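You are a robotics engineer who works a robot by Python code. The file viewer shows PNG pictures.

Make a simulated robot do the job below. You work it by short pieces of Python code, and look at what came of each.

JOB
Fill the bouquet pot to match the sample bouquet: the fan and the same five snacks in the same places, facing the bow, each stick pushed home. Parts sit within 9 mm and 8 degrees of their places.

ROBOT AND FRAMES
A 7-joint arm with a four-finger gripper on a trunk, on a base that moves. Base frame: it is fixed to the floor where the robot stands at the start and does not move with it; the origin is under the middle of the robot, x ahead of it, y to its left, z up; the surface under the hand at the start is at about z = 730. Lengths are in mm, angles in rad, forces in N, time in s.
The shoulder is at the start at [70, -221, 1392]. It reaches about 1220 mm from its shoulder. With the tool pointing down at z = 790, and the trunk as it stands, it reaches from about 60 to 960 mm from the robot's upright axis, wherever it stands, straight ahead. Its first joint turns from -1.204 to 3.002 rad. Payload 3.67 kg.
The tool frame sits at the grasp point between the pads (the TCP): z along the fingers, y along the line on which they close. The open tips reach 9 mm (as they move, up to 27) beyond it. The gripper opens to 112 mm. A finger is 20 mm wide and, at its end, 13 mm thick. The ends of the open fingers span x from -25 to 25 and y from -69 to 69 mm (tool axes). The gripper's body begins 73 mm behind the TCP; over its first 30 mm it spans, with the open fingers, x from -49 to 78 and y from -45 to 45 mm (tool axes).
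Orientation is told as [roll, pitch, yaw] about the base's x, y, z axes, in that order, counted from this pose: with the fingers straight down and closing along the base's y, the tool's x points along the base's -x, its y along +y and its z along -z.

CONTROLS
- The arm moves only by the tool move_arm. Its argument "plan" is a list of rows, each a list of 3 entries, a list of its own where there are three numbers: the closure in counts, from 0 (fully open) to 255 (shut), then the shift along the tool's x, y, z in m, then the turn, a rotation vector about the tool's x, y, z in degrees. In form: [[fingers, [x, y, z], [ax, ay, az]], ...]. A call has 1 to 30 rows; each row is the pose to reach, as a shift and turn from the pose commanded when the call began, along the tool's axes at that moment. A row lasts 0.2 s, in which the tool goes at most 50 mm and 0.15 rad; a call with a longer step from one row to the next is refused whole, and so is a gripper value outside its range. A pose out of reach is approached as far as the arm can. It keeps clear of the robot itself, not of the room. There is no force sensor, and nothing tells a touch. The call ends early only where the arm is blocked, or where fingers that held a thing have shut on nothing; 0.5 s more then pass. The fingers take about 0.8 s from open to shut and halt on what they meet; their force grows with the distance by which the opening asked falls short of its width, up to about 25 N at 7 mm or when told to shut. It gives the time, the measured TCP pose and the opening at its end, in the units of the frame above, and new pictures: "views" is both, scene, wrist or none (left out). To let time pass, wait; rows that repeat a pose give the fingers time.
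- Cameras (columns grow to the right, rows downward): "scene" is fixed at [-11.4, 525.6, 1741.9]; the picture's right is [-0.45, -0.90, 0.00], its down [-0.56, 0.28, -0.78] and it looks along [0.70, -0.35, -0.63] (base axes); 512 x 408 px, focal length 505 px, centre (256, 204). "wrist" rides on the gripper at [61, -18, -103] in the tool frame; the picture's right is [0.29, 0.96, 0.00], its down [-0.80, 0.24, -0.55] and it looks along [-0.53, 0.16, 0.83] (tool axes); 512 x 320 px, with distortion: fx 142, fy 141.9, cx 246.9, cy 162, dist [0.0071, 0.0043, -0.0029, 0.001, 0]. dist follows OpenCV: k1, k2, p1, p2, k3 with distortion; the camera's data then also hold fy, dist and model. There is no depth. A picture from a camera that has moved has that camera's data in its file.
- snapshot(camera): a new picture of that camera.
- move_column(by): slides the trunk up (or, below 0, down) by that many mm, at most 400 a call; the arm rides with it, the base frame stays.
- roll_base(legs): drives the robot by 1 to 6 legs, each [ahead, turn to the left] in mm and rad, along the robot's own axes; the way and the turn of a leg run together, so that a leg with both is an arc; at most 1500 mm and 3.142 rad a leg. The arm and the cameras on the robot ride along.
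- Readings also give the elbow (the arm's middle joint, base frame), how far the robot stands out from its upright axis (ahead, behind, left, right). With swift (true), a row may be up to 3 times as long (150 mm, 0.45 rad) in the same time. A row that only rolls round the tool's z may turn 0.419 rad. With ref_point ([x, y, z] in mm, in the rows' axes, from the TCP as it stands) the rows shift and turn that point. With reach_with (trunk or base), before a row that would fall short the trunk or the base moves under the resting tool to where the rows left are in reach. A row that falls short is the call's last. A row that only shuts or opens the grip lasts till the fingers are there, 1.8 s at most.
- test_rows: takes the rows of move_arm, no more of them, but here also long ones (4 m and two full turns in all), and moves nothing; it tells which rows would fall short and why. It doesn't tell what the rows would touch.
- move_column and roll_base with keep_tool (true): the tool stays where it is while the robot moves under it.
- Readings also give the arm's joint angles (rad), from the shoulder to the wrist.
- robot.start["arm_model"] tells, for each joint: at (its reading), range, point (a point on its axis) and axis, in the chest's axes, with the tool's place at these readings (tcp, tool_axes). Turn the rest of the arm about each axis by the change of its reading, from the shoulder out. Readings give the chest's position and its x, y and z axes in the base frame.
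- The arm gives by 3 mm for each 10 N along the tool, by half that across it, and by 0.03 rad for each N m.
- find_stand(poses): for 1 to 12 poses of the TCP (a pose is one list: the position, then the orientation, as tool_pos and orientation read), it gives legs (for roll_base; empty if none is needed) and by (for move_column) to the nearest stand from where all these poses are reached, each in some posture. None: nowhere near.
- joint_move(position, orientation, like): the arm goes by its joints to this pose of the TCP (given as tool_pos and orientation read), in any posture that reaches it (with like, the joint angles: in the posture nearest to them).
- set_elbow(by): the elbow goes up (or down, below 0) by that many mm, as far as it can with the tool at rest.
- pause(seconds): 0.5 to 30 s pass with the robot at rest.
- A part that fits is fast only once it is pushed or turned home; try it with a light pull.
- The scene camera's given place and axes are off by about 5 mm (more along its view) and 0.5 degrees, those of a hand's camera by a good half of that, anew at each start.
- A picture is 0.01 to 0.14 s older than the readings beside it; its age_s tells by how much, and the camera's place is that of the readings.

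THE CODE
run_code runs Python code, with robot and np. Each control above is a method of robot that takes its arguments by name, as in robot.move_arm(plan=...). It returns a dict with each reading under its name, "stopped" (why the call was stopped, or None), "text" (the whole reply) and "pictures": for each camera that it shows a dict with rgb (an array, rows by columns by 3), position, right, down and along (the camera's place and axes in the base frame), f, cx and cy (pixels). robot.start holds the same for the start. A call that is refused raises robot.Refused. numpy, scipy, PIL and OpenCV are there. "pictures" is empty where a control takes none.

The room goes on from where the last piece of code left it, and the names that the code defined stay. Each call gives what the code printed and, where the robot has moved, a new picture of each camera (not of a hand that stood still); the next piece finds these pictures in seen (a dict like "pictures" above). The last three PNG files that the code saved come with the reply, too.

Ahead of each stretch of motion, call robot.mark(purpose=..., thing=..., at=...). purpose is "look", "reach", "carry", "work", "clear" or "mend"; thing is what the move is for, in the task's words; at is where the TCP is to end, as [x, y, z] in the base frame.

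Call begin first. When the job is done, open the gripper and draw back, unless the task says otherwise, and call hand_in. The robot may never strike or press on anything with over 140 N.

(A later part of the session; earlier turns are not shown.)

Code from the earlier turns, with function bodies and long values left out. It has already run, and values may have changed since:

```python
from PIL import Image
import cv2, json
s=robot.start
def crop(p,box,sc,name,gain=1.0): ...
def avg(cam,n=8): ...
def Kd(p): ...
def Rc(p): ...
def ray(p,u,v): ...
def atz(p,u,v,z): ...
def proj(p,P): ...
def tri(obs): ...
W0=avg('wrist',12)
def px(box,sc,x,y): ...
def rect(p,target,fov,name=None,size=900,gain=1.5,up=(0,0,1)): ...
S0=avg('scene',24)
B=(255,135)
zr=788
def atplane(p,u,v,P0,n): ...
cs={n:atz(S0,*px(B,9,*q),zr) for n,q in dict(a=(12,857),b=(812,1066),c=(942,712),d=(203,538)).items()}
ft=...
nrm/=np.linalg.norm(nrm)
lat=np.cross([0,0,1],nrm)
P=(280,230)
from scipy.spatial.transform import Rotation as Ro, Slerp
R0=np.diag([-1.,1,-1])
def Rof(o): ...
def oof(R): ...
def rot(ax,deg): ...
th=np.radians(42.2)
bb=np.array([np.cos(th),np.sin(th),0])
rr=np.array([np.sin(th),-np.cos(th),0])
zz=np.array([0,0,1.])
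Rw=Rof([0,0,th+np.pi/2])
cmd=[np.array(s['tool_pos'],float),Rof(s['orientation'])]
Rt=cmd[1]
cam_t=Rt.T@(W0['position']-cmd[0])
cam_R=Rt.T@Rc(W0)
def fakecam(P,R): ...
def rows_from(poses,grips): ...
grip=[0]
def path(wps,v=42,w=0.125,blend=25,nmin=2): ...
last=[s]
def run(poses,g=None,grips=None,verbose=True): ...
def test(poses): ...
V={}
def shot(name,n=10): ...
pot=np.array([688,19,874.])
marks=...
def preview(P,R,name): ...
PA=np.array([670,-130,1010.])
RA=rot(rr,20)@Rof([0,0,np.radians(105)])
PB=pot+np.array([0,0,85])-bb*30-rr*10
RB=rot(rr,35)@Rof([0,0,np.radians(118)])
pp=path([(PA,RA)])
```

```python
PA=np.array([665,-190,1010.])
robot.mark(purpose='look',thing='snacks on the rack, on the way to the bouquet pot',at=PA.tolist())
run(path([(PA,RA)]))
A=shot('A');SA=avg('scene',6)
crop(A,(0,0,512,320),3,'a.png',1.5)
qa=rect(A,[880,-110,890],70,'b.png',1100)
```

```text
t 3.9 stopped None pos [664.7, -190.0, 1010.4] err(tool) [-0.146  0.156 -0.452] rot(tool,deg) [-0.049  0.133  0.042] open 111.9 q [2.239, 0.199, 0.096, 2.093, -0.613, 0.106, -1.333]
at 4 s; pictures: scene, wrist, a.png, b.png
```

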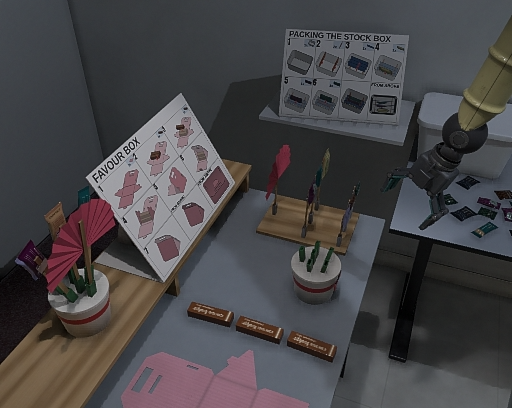

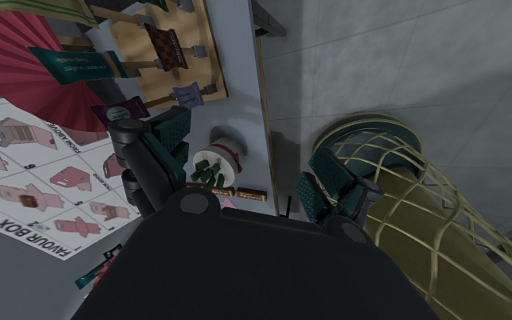

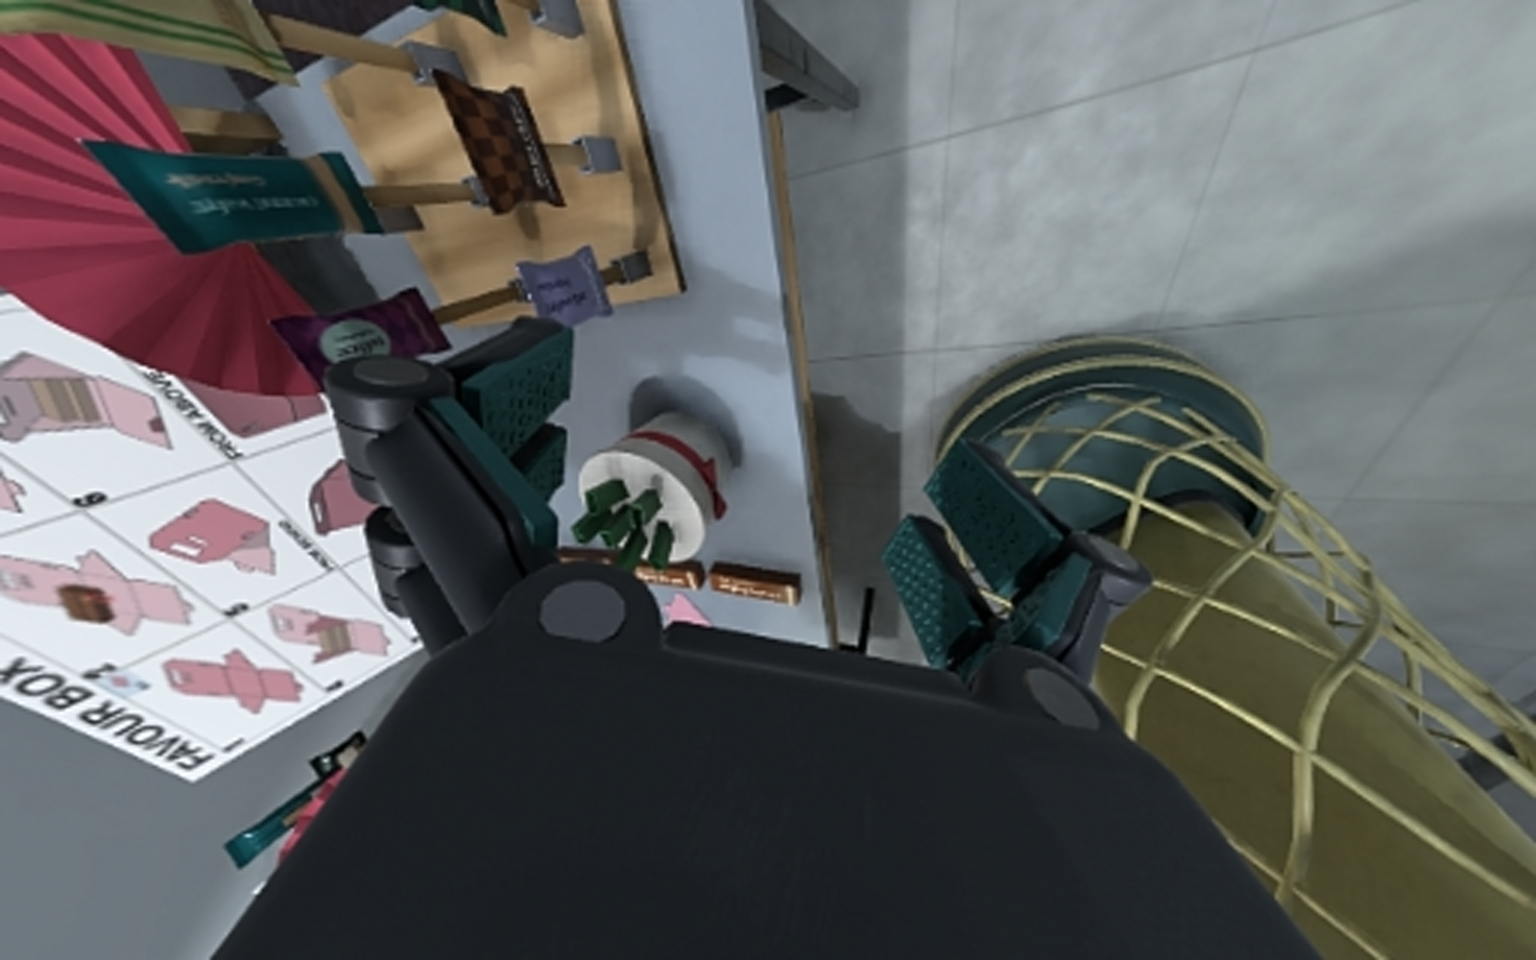

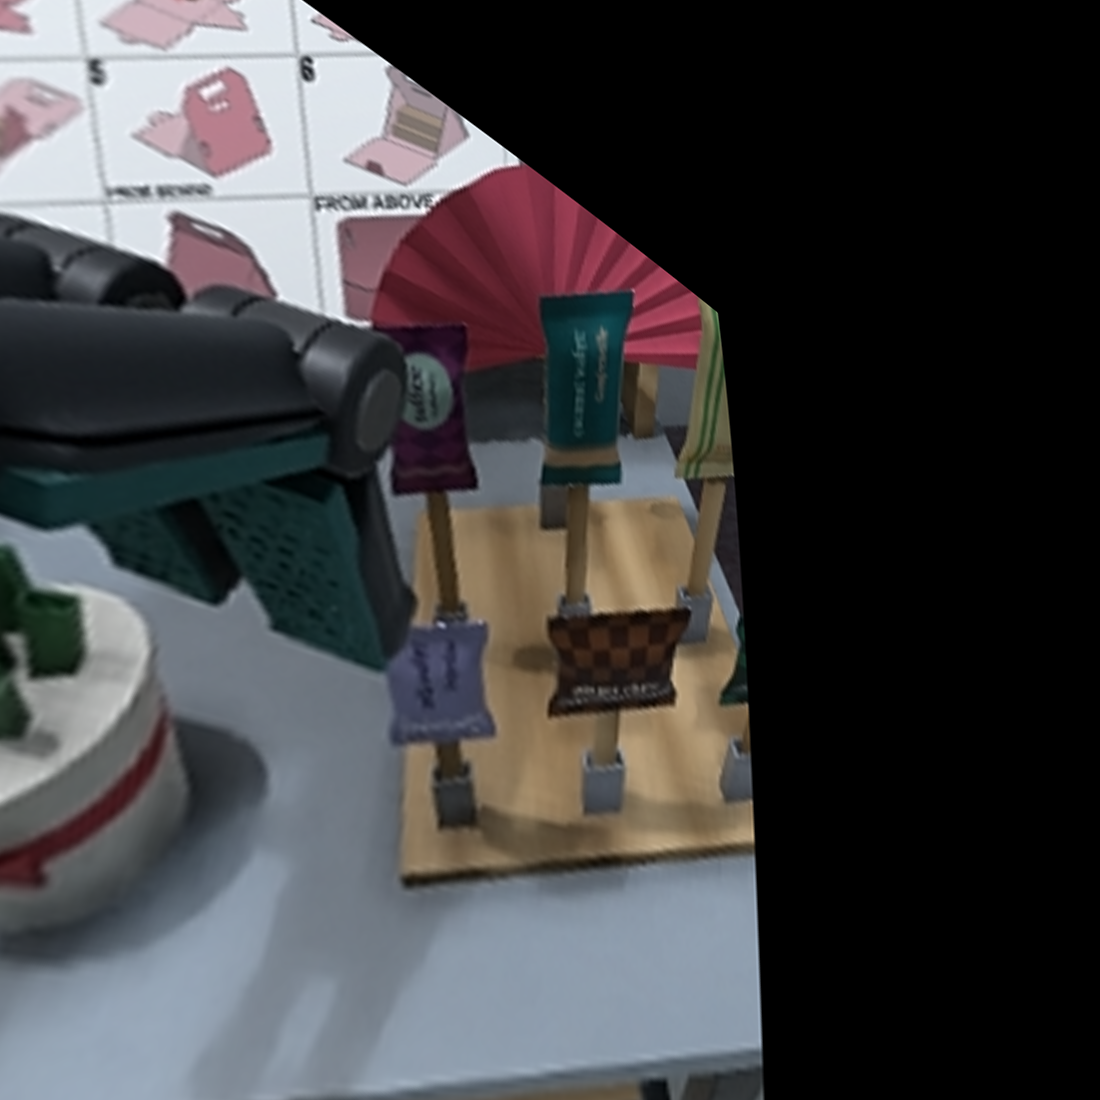

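```python
rect(A,[800,540,1060],22,'c.png',800,2.0)
robot.mark(purpose='look',thing='sockets of the bouquet pot and the sample bouquet',at=PB.tolist())
run(path([(PB,RB)]))
Bv=shot('B',16);SB=avg('scene',6)
rect(Bv,[790,540,1040],32,'a.png',1000,2.0)
qb=rect(Bv,pot+[0,0,10],45,'b.png',1100,1.8)
```

```text
t 5.8 stopped None pos [657.6, 8.6, 960.6] err(tool) [-2.957 -0.615 -1.027] rot(tool,deg) [-0.029  0.022 -0.087] open 111.9 q [2.101, -0.18, 0.187, 2.075, -0.401, 0.562, -1.428]
at 6 s; pictures: scene, wrist, c.png, a.png, b.png
```

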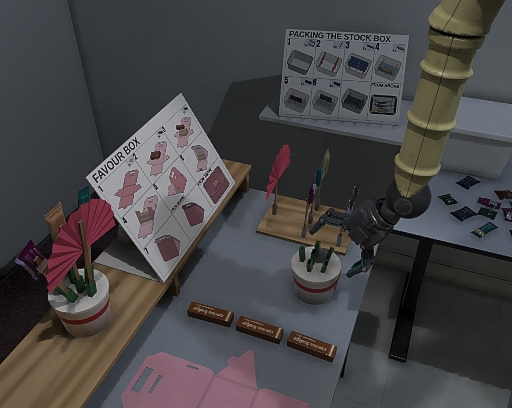

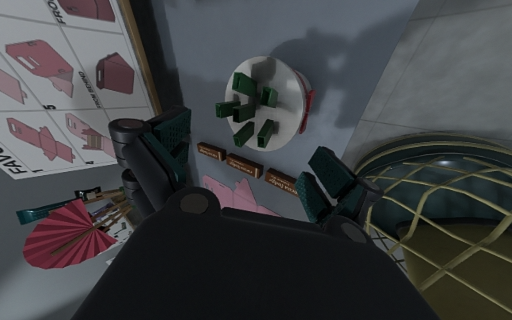

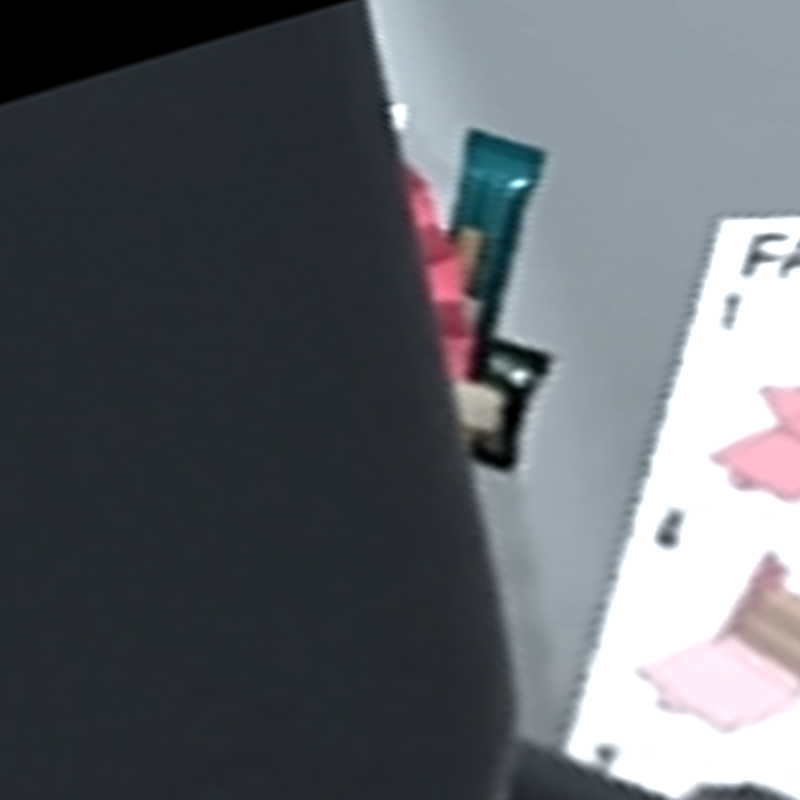

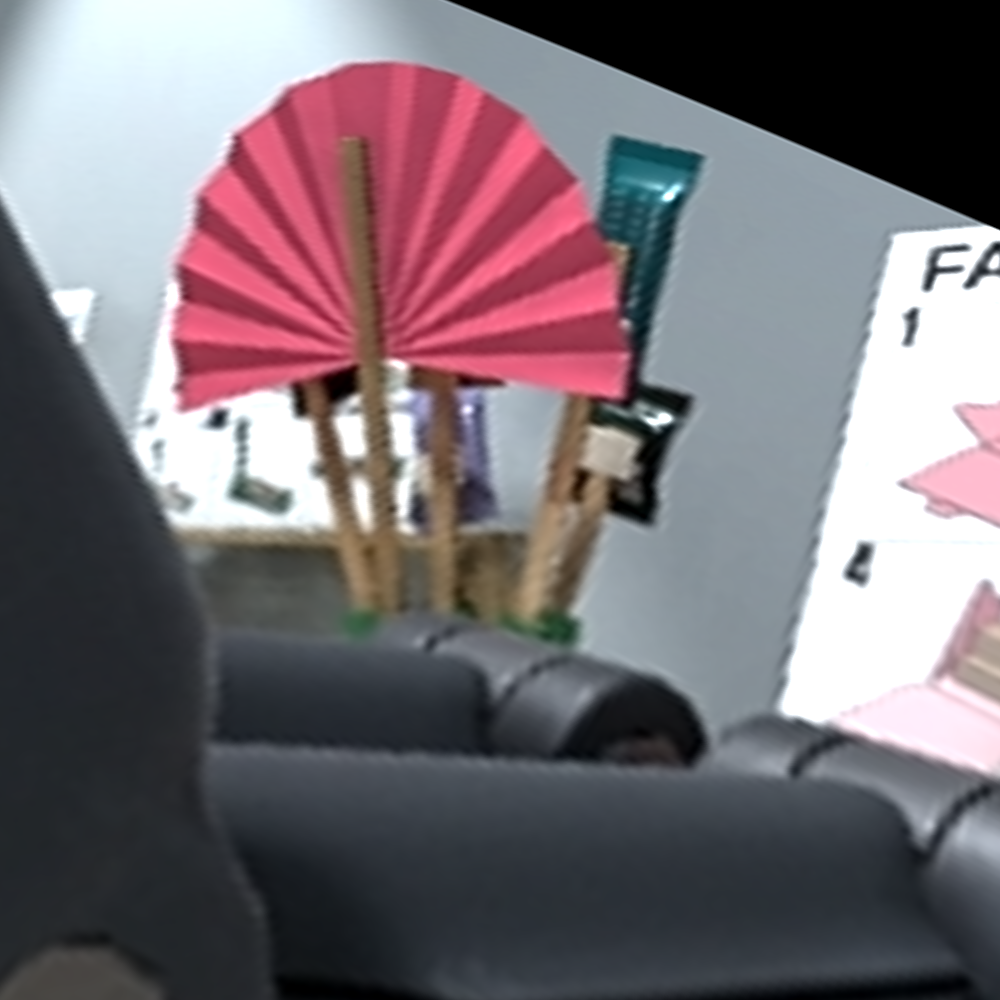

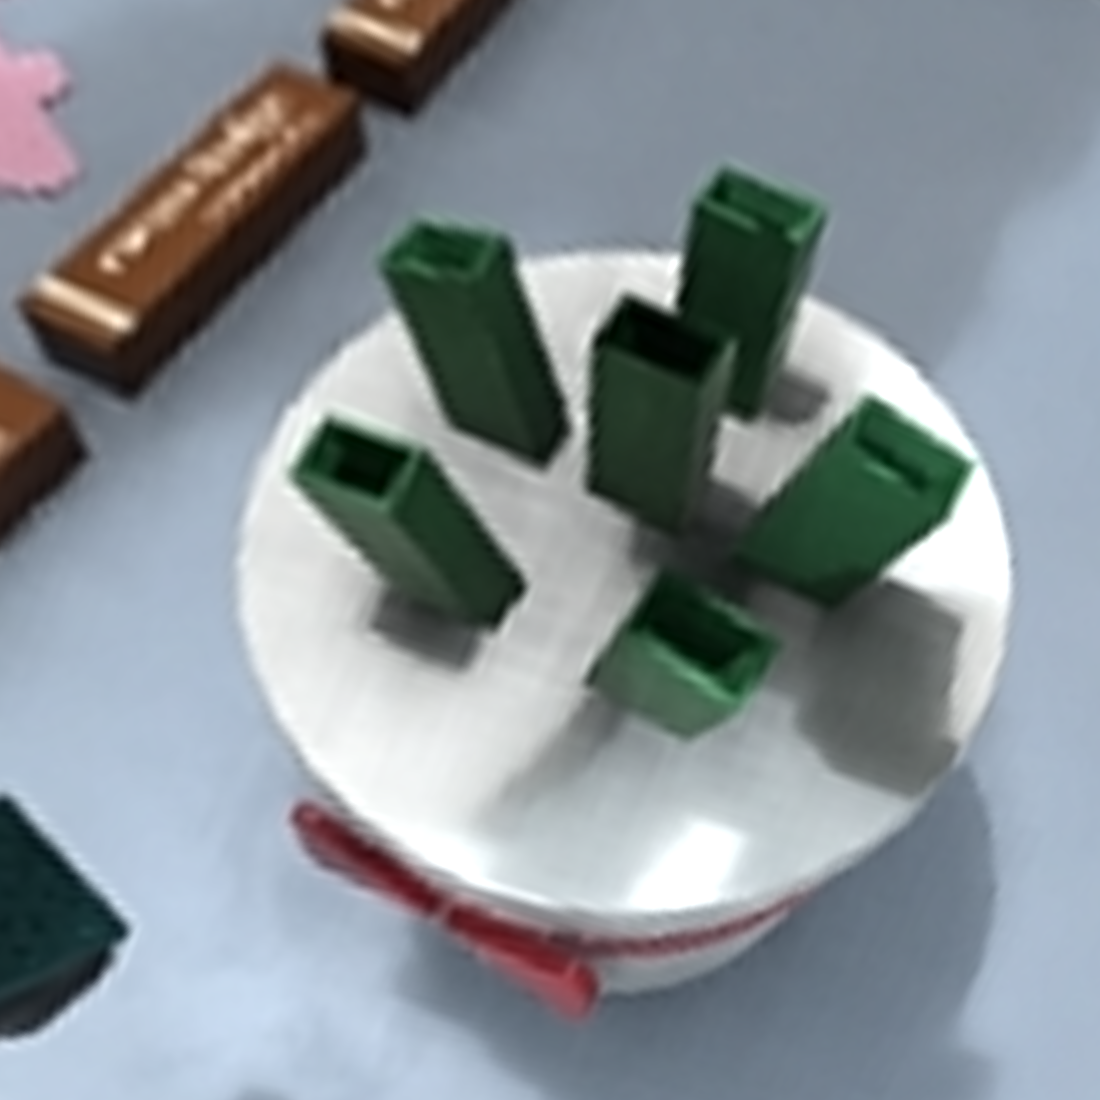

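```python
def toolpose(p):
    R=Rc(p)@cam_R.T;U,_,Vt=np.linalg.svd(R);R=U@Vt;return np.array(p['position'])-R@cam_t,R
for n,p in V.items():
    P_,R_=toolpose(p);print(n,P_,p['tp'],np.degrees(Ro.from_matrix(R_.T@p['tR']).as_rotvec()))
print(cmd[0])
q=robot.snapshot(camera='wrist');print(q.keys(),q.get('text'))
B2=shot('B2',20);print(B2['position'],Bv['position'],np.abs(B2['rgb']-Bv['rgb']).max())
def gam(p,g=0.55):
    q=dict(p);q['rgb']=255*(np.clip(p['rgb'],0,255)/255.)**g;return q
crop(gam(B2),(55,175,125,225),14,'a.png',1.3)
crop(gam(A),(120,0,215,75),10,'b.png',1.3)
crop(gam(B2,.7),(205,50,320,160),10,'c.png',1.3)
print(B2['rgb'][187:197,74:102:2].round().astype(int)[3:7])
```

```text
0 [ 528.8 -763.7 1089.8] [ 528.8 -763.7 1089.8] [-0. -0.  0.]
A [ 663.317 -190.042 1009.628] [ 664.7 -190.  1010.4] [ 0.12  -0.046 -0.141]
B [658.137   6.869 958.372] [657.6   8.6 960.6] [ 0.061  0.066 -0.098]
[659.059   6.256 959.   ]
dict_keys(['stopped', 'text', 'taken', 'pictures']) taken
[ 659.   -78.  1045.5] [ 659.   -78.  1045.5] 3.899994
[[[ 64  68  72]
  [ 46  49  51]
  [ 38  41  43]
  [ 39  45  47]
  [ 37  42  44]
  [ 28  32  34]
  [ 14  16  17]
  [  3   5   6]
  [  1   2   3]
  [  3   3   3]
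  [ 29  28  27]
  [ 42  41  40]
  [  4   5   3]
  [ 16  17  17]]

 [[ 35  38  41]
  [  7  10  10]
  [ 10  14  15]
  [ 65  71  74]
  [  5  10  13]
  [  1   5   5]
  [  4   6   6]
  [  5   6   5]
  [ 12  11  10]
  [ 46  44  43]
  [ 37  35  33]
  [ 37  35  33]
  [  7   5   2]
  [ 15  12   8]]

 [[ 50  53  56]
  [  7   9   8]
  [ 15  19  19]
  [189 197 199]
  [ 66  73  76]
  [ 13  17  17]
  [  5   6   5]
  [ 10   9   6]
  [ 26  24  22]
  [ 70  67  64]
  [ 75  72  68]
  [ 25  20  16]
  [ 15   9   2]
  [ 50  42  33]]

 [[ 56  60  63]
  [  7   9   8]
  [ 13  17  16]
  [ 98 107 108]
  [158 166 168]
  [  5  10   9]
  [ 34  35  32]
  [ 74  72  68]
  [ 86  83  78]
  [ 83  79  74]
  [ 78  74  68]
  [ 35  28  20]
  [ 65  55  44]
  [ 74  62  50]]]
at 6 s; pictures: a.png, b.png, c.png
```

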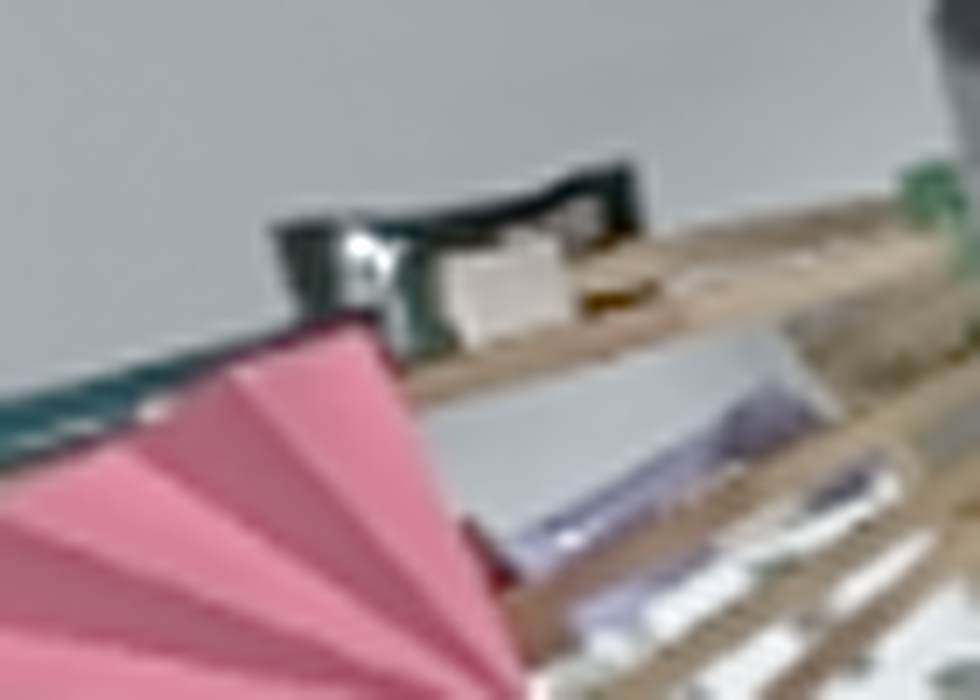

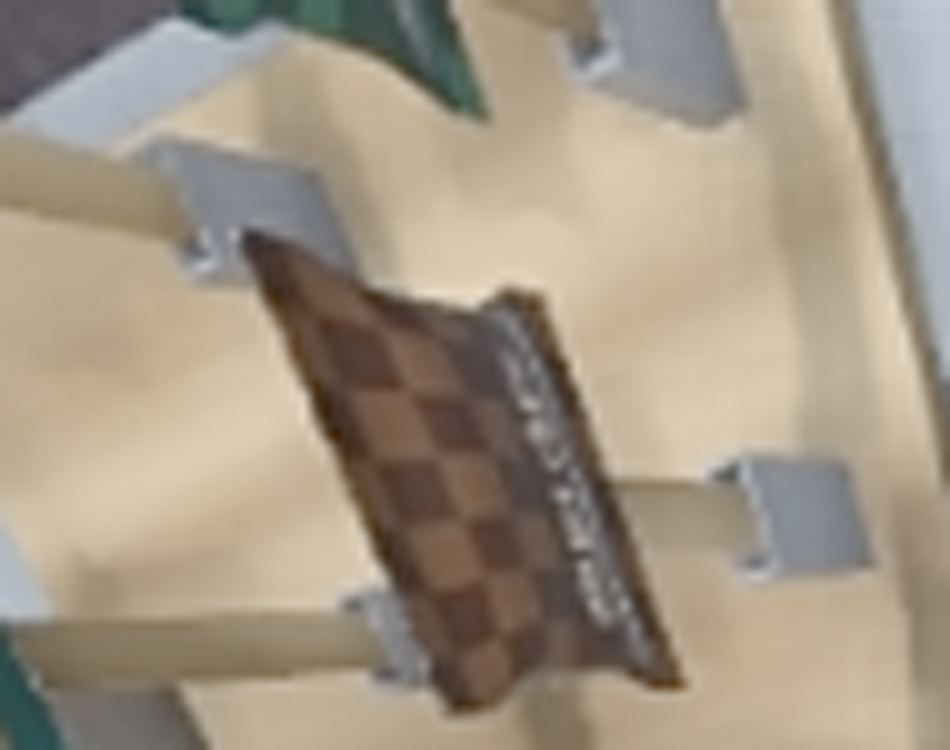

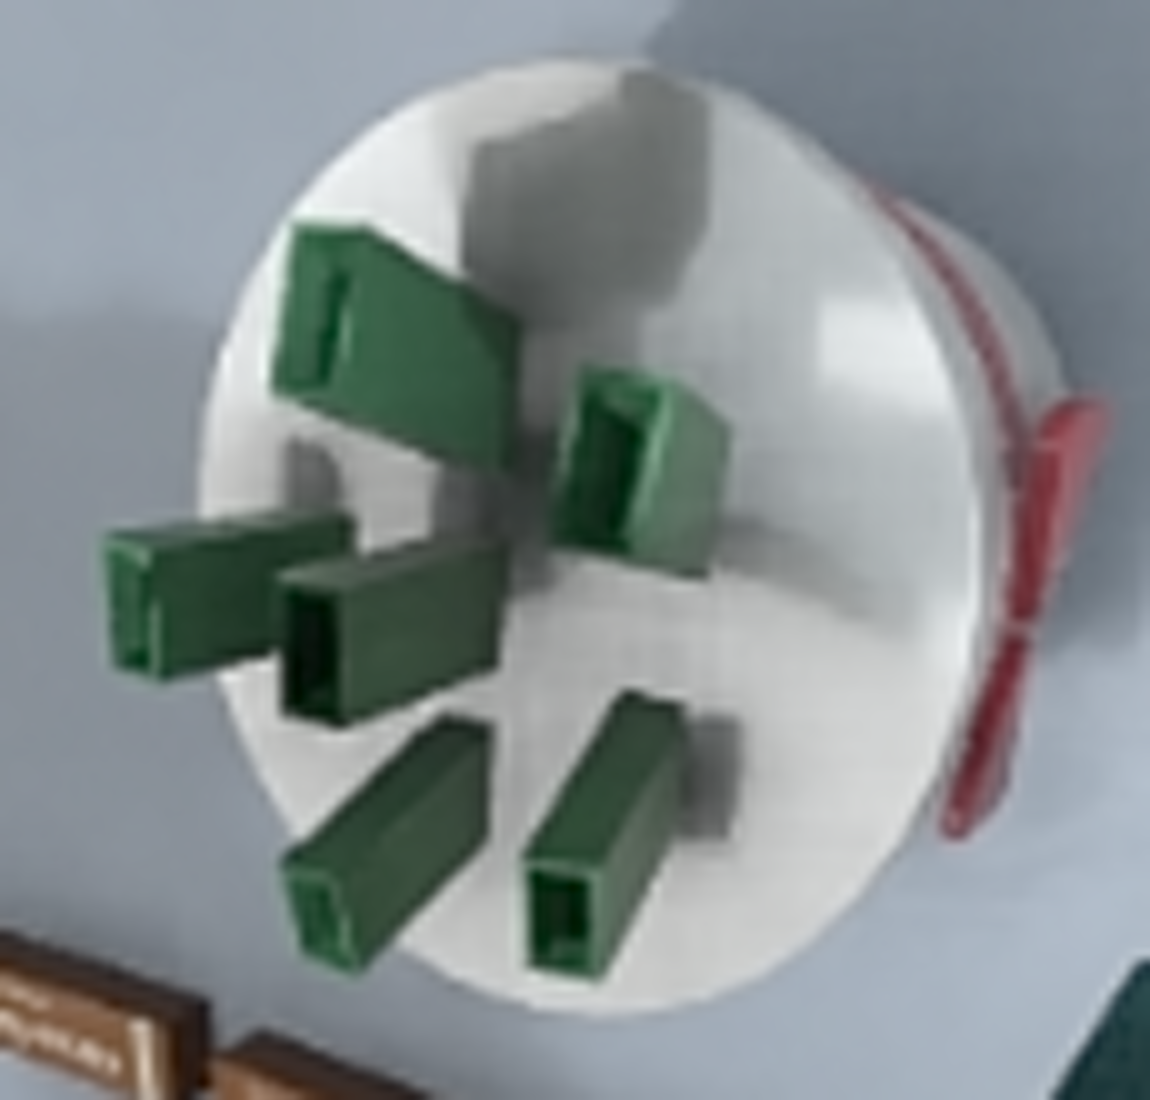

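```python
crop(gam(A,.7),(180,125,275,210),12,'a.png',1.3)
crop(gam(S0,.7),(285,235,345,295),18,'b.png',1.2)
crop(gam(B2,.7),(190,130,310,220),10,'c.png',1.3)
```

```text
at 6 s; pictures: a.png, b.png, c.png
```

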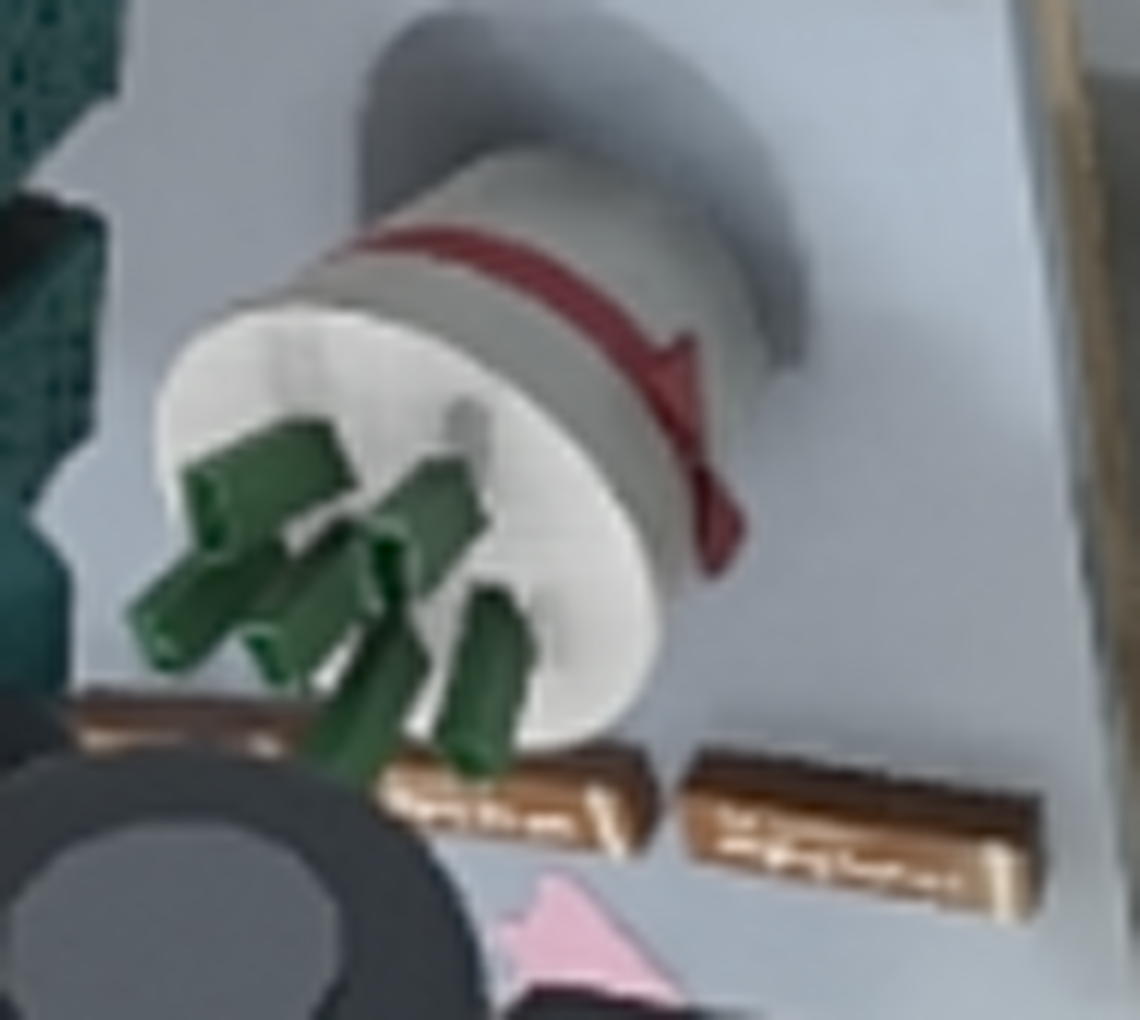

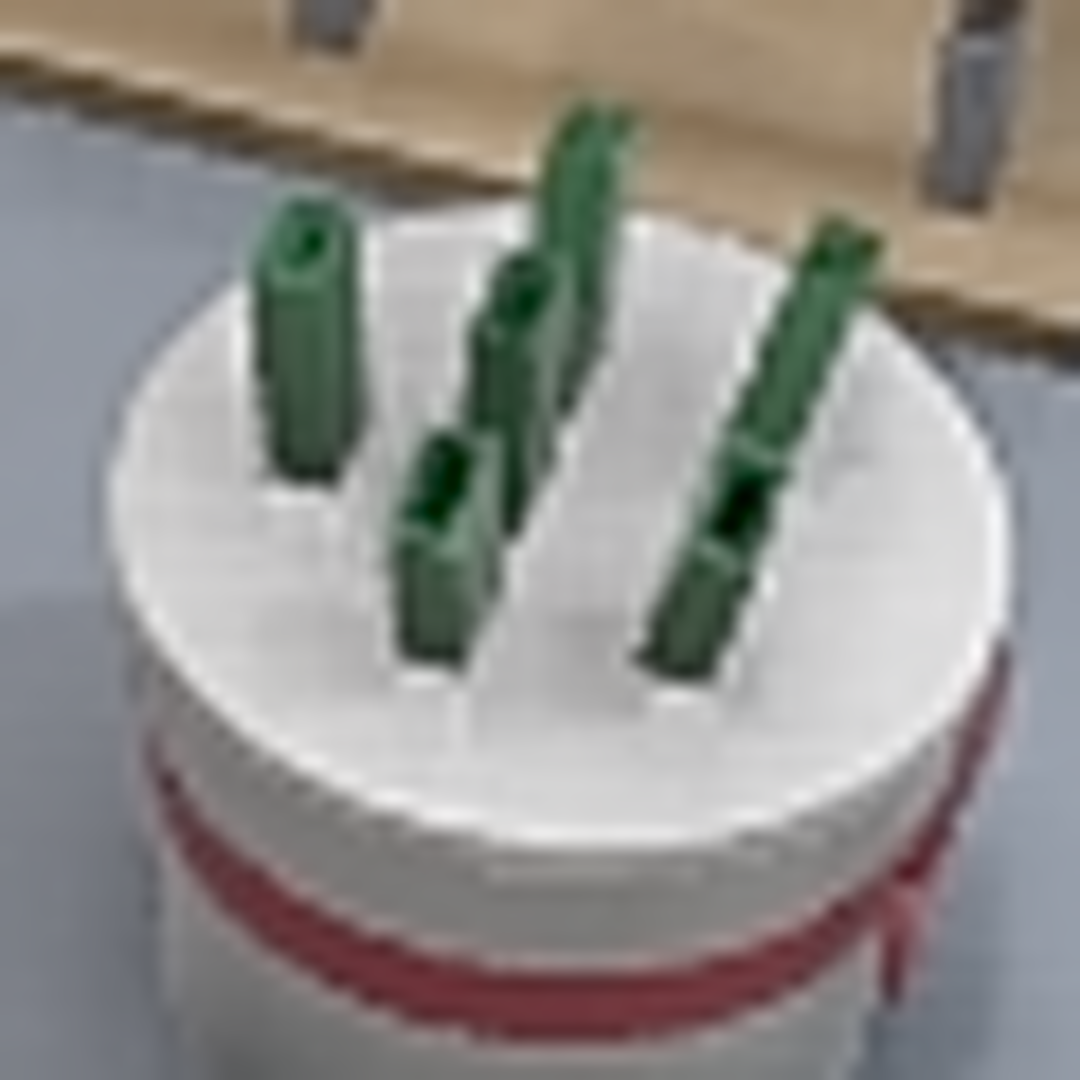

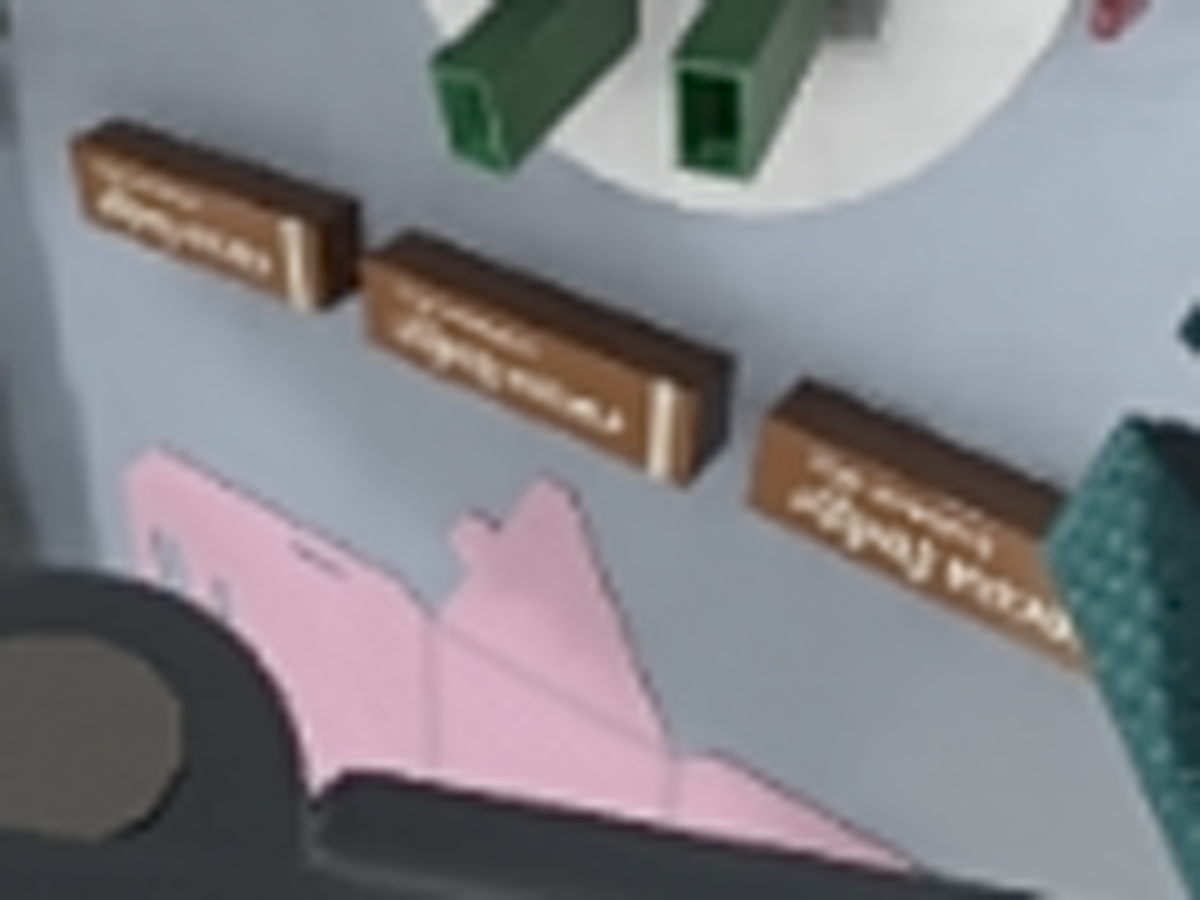

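```python
crop(gam(S0,.7),(80,85,245,290),6,'a.png',1.1)
crop(gam(B2,.7),(0,0,170,190),6,'b.png',1.3)
crop(gam(A,.7),(0,90,150,270),7,'c.png',1.2)
```

```text
at 6 s; pictures: a.png, b.png, c.png
```

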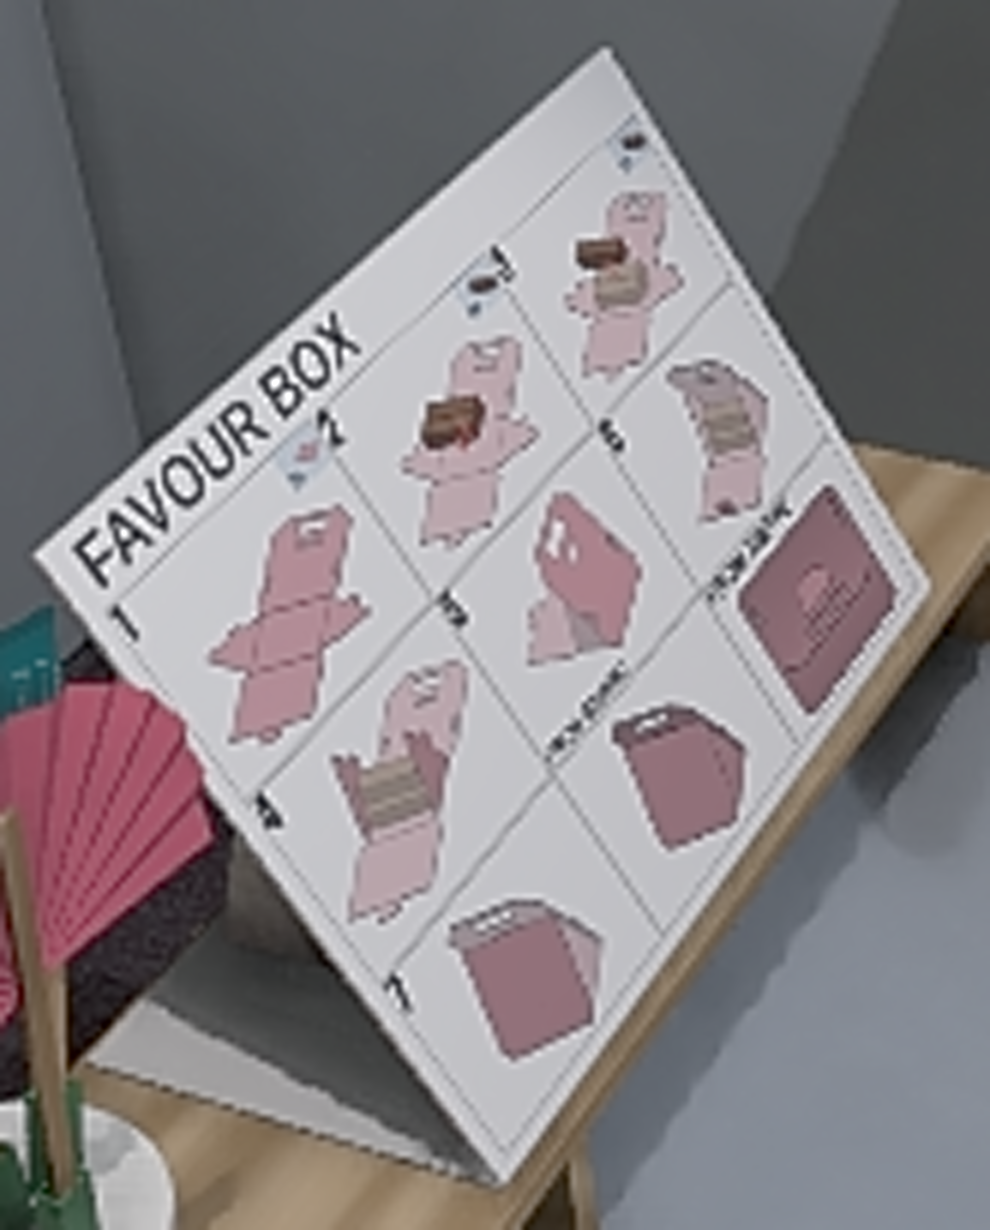

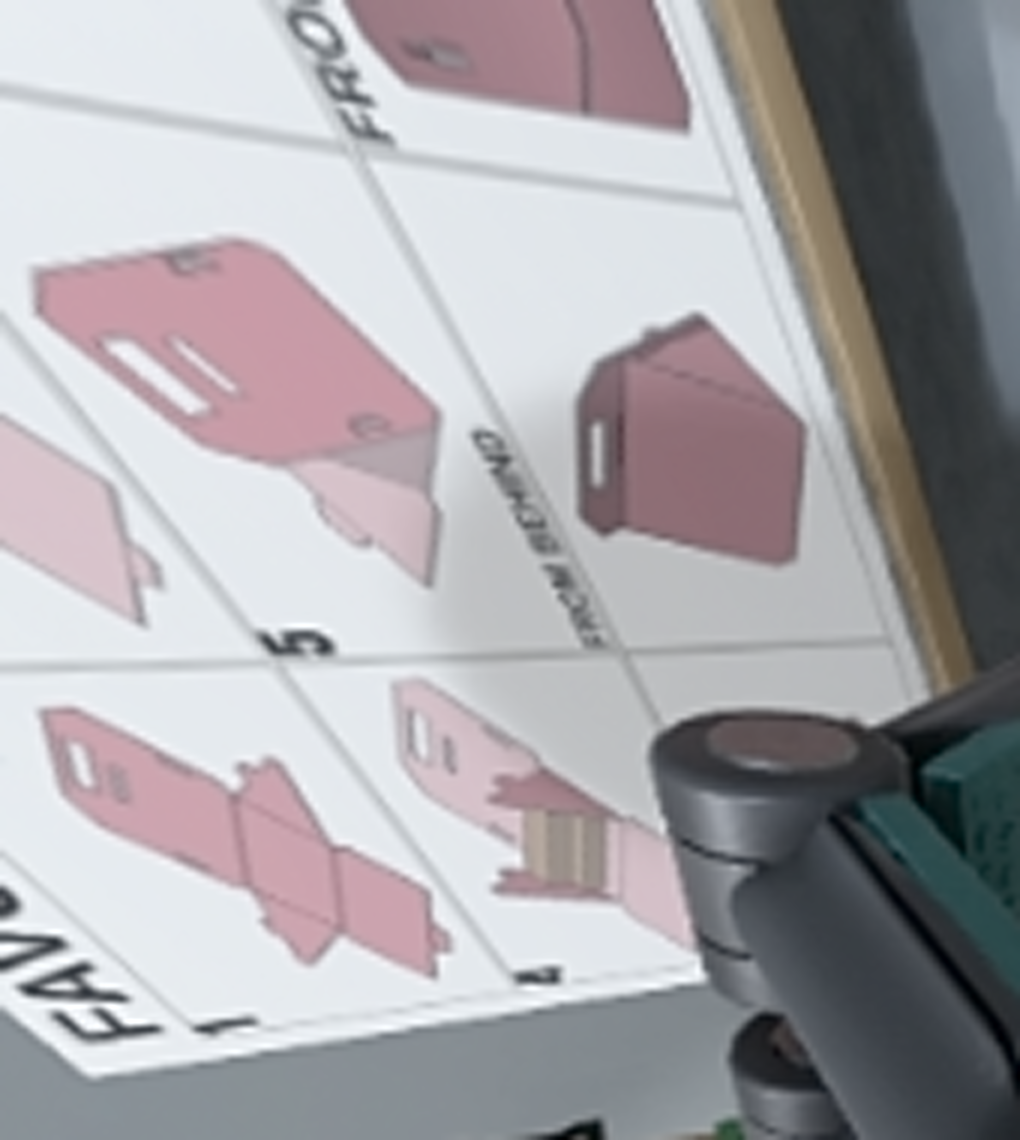

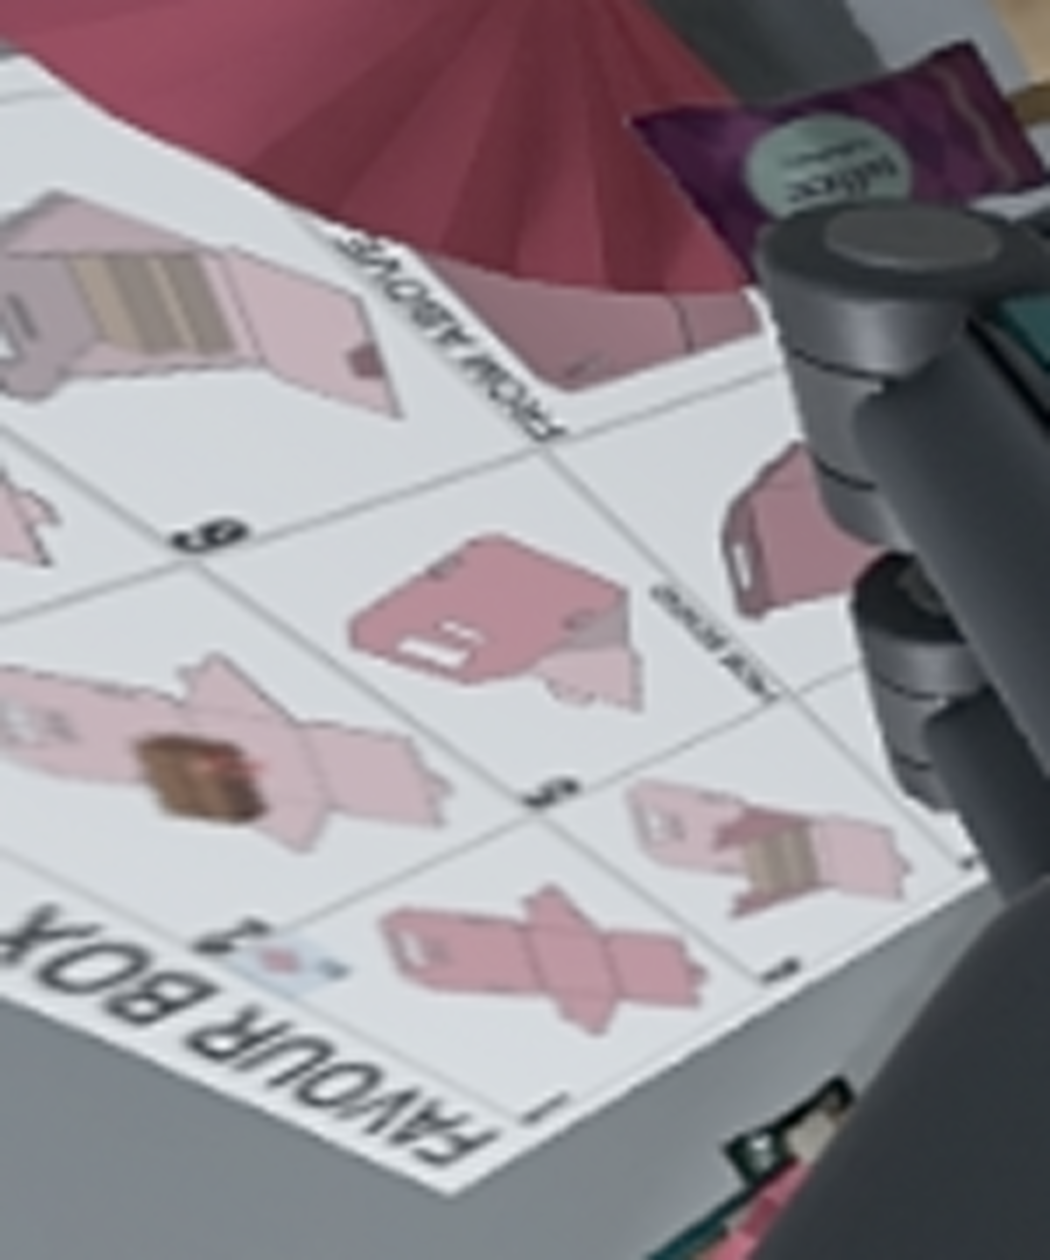

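```python
crop(gam(W0,.6),(140,95,210,185),12,'a.png',1.3)
crop(gam(B2,.6),(285,135,375,235),11,'b.png',1.3)
crop(gam(S0,.7),(115,295,345,408),6,'c.png',1.1)
q=fakecam(np.zeros(3),np.eye(3))
print(proj(q,[[x,y,9] for y in(-56,56) for x in(25,5,-5,-25)]))
```

```text
[[186.306 104.591]
 [184.872 129.21 ]
 [184.241 139.884]
 [183.119 158.643]
 [317.583 143.677]
 [305.852 161.938]
 [300.672 170.012]
 [291.43  184.432]]
at 6 s; pictures: a.png, b.png, c.png
```

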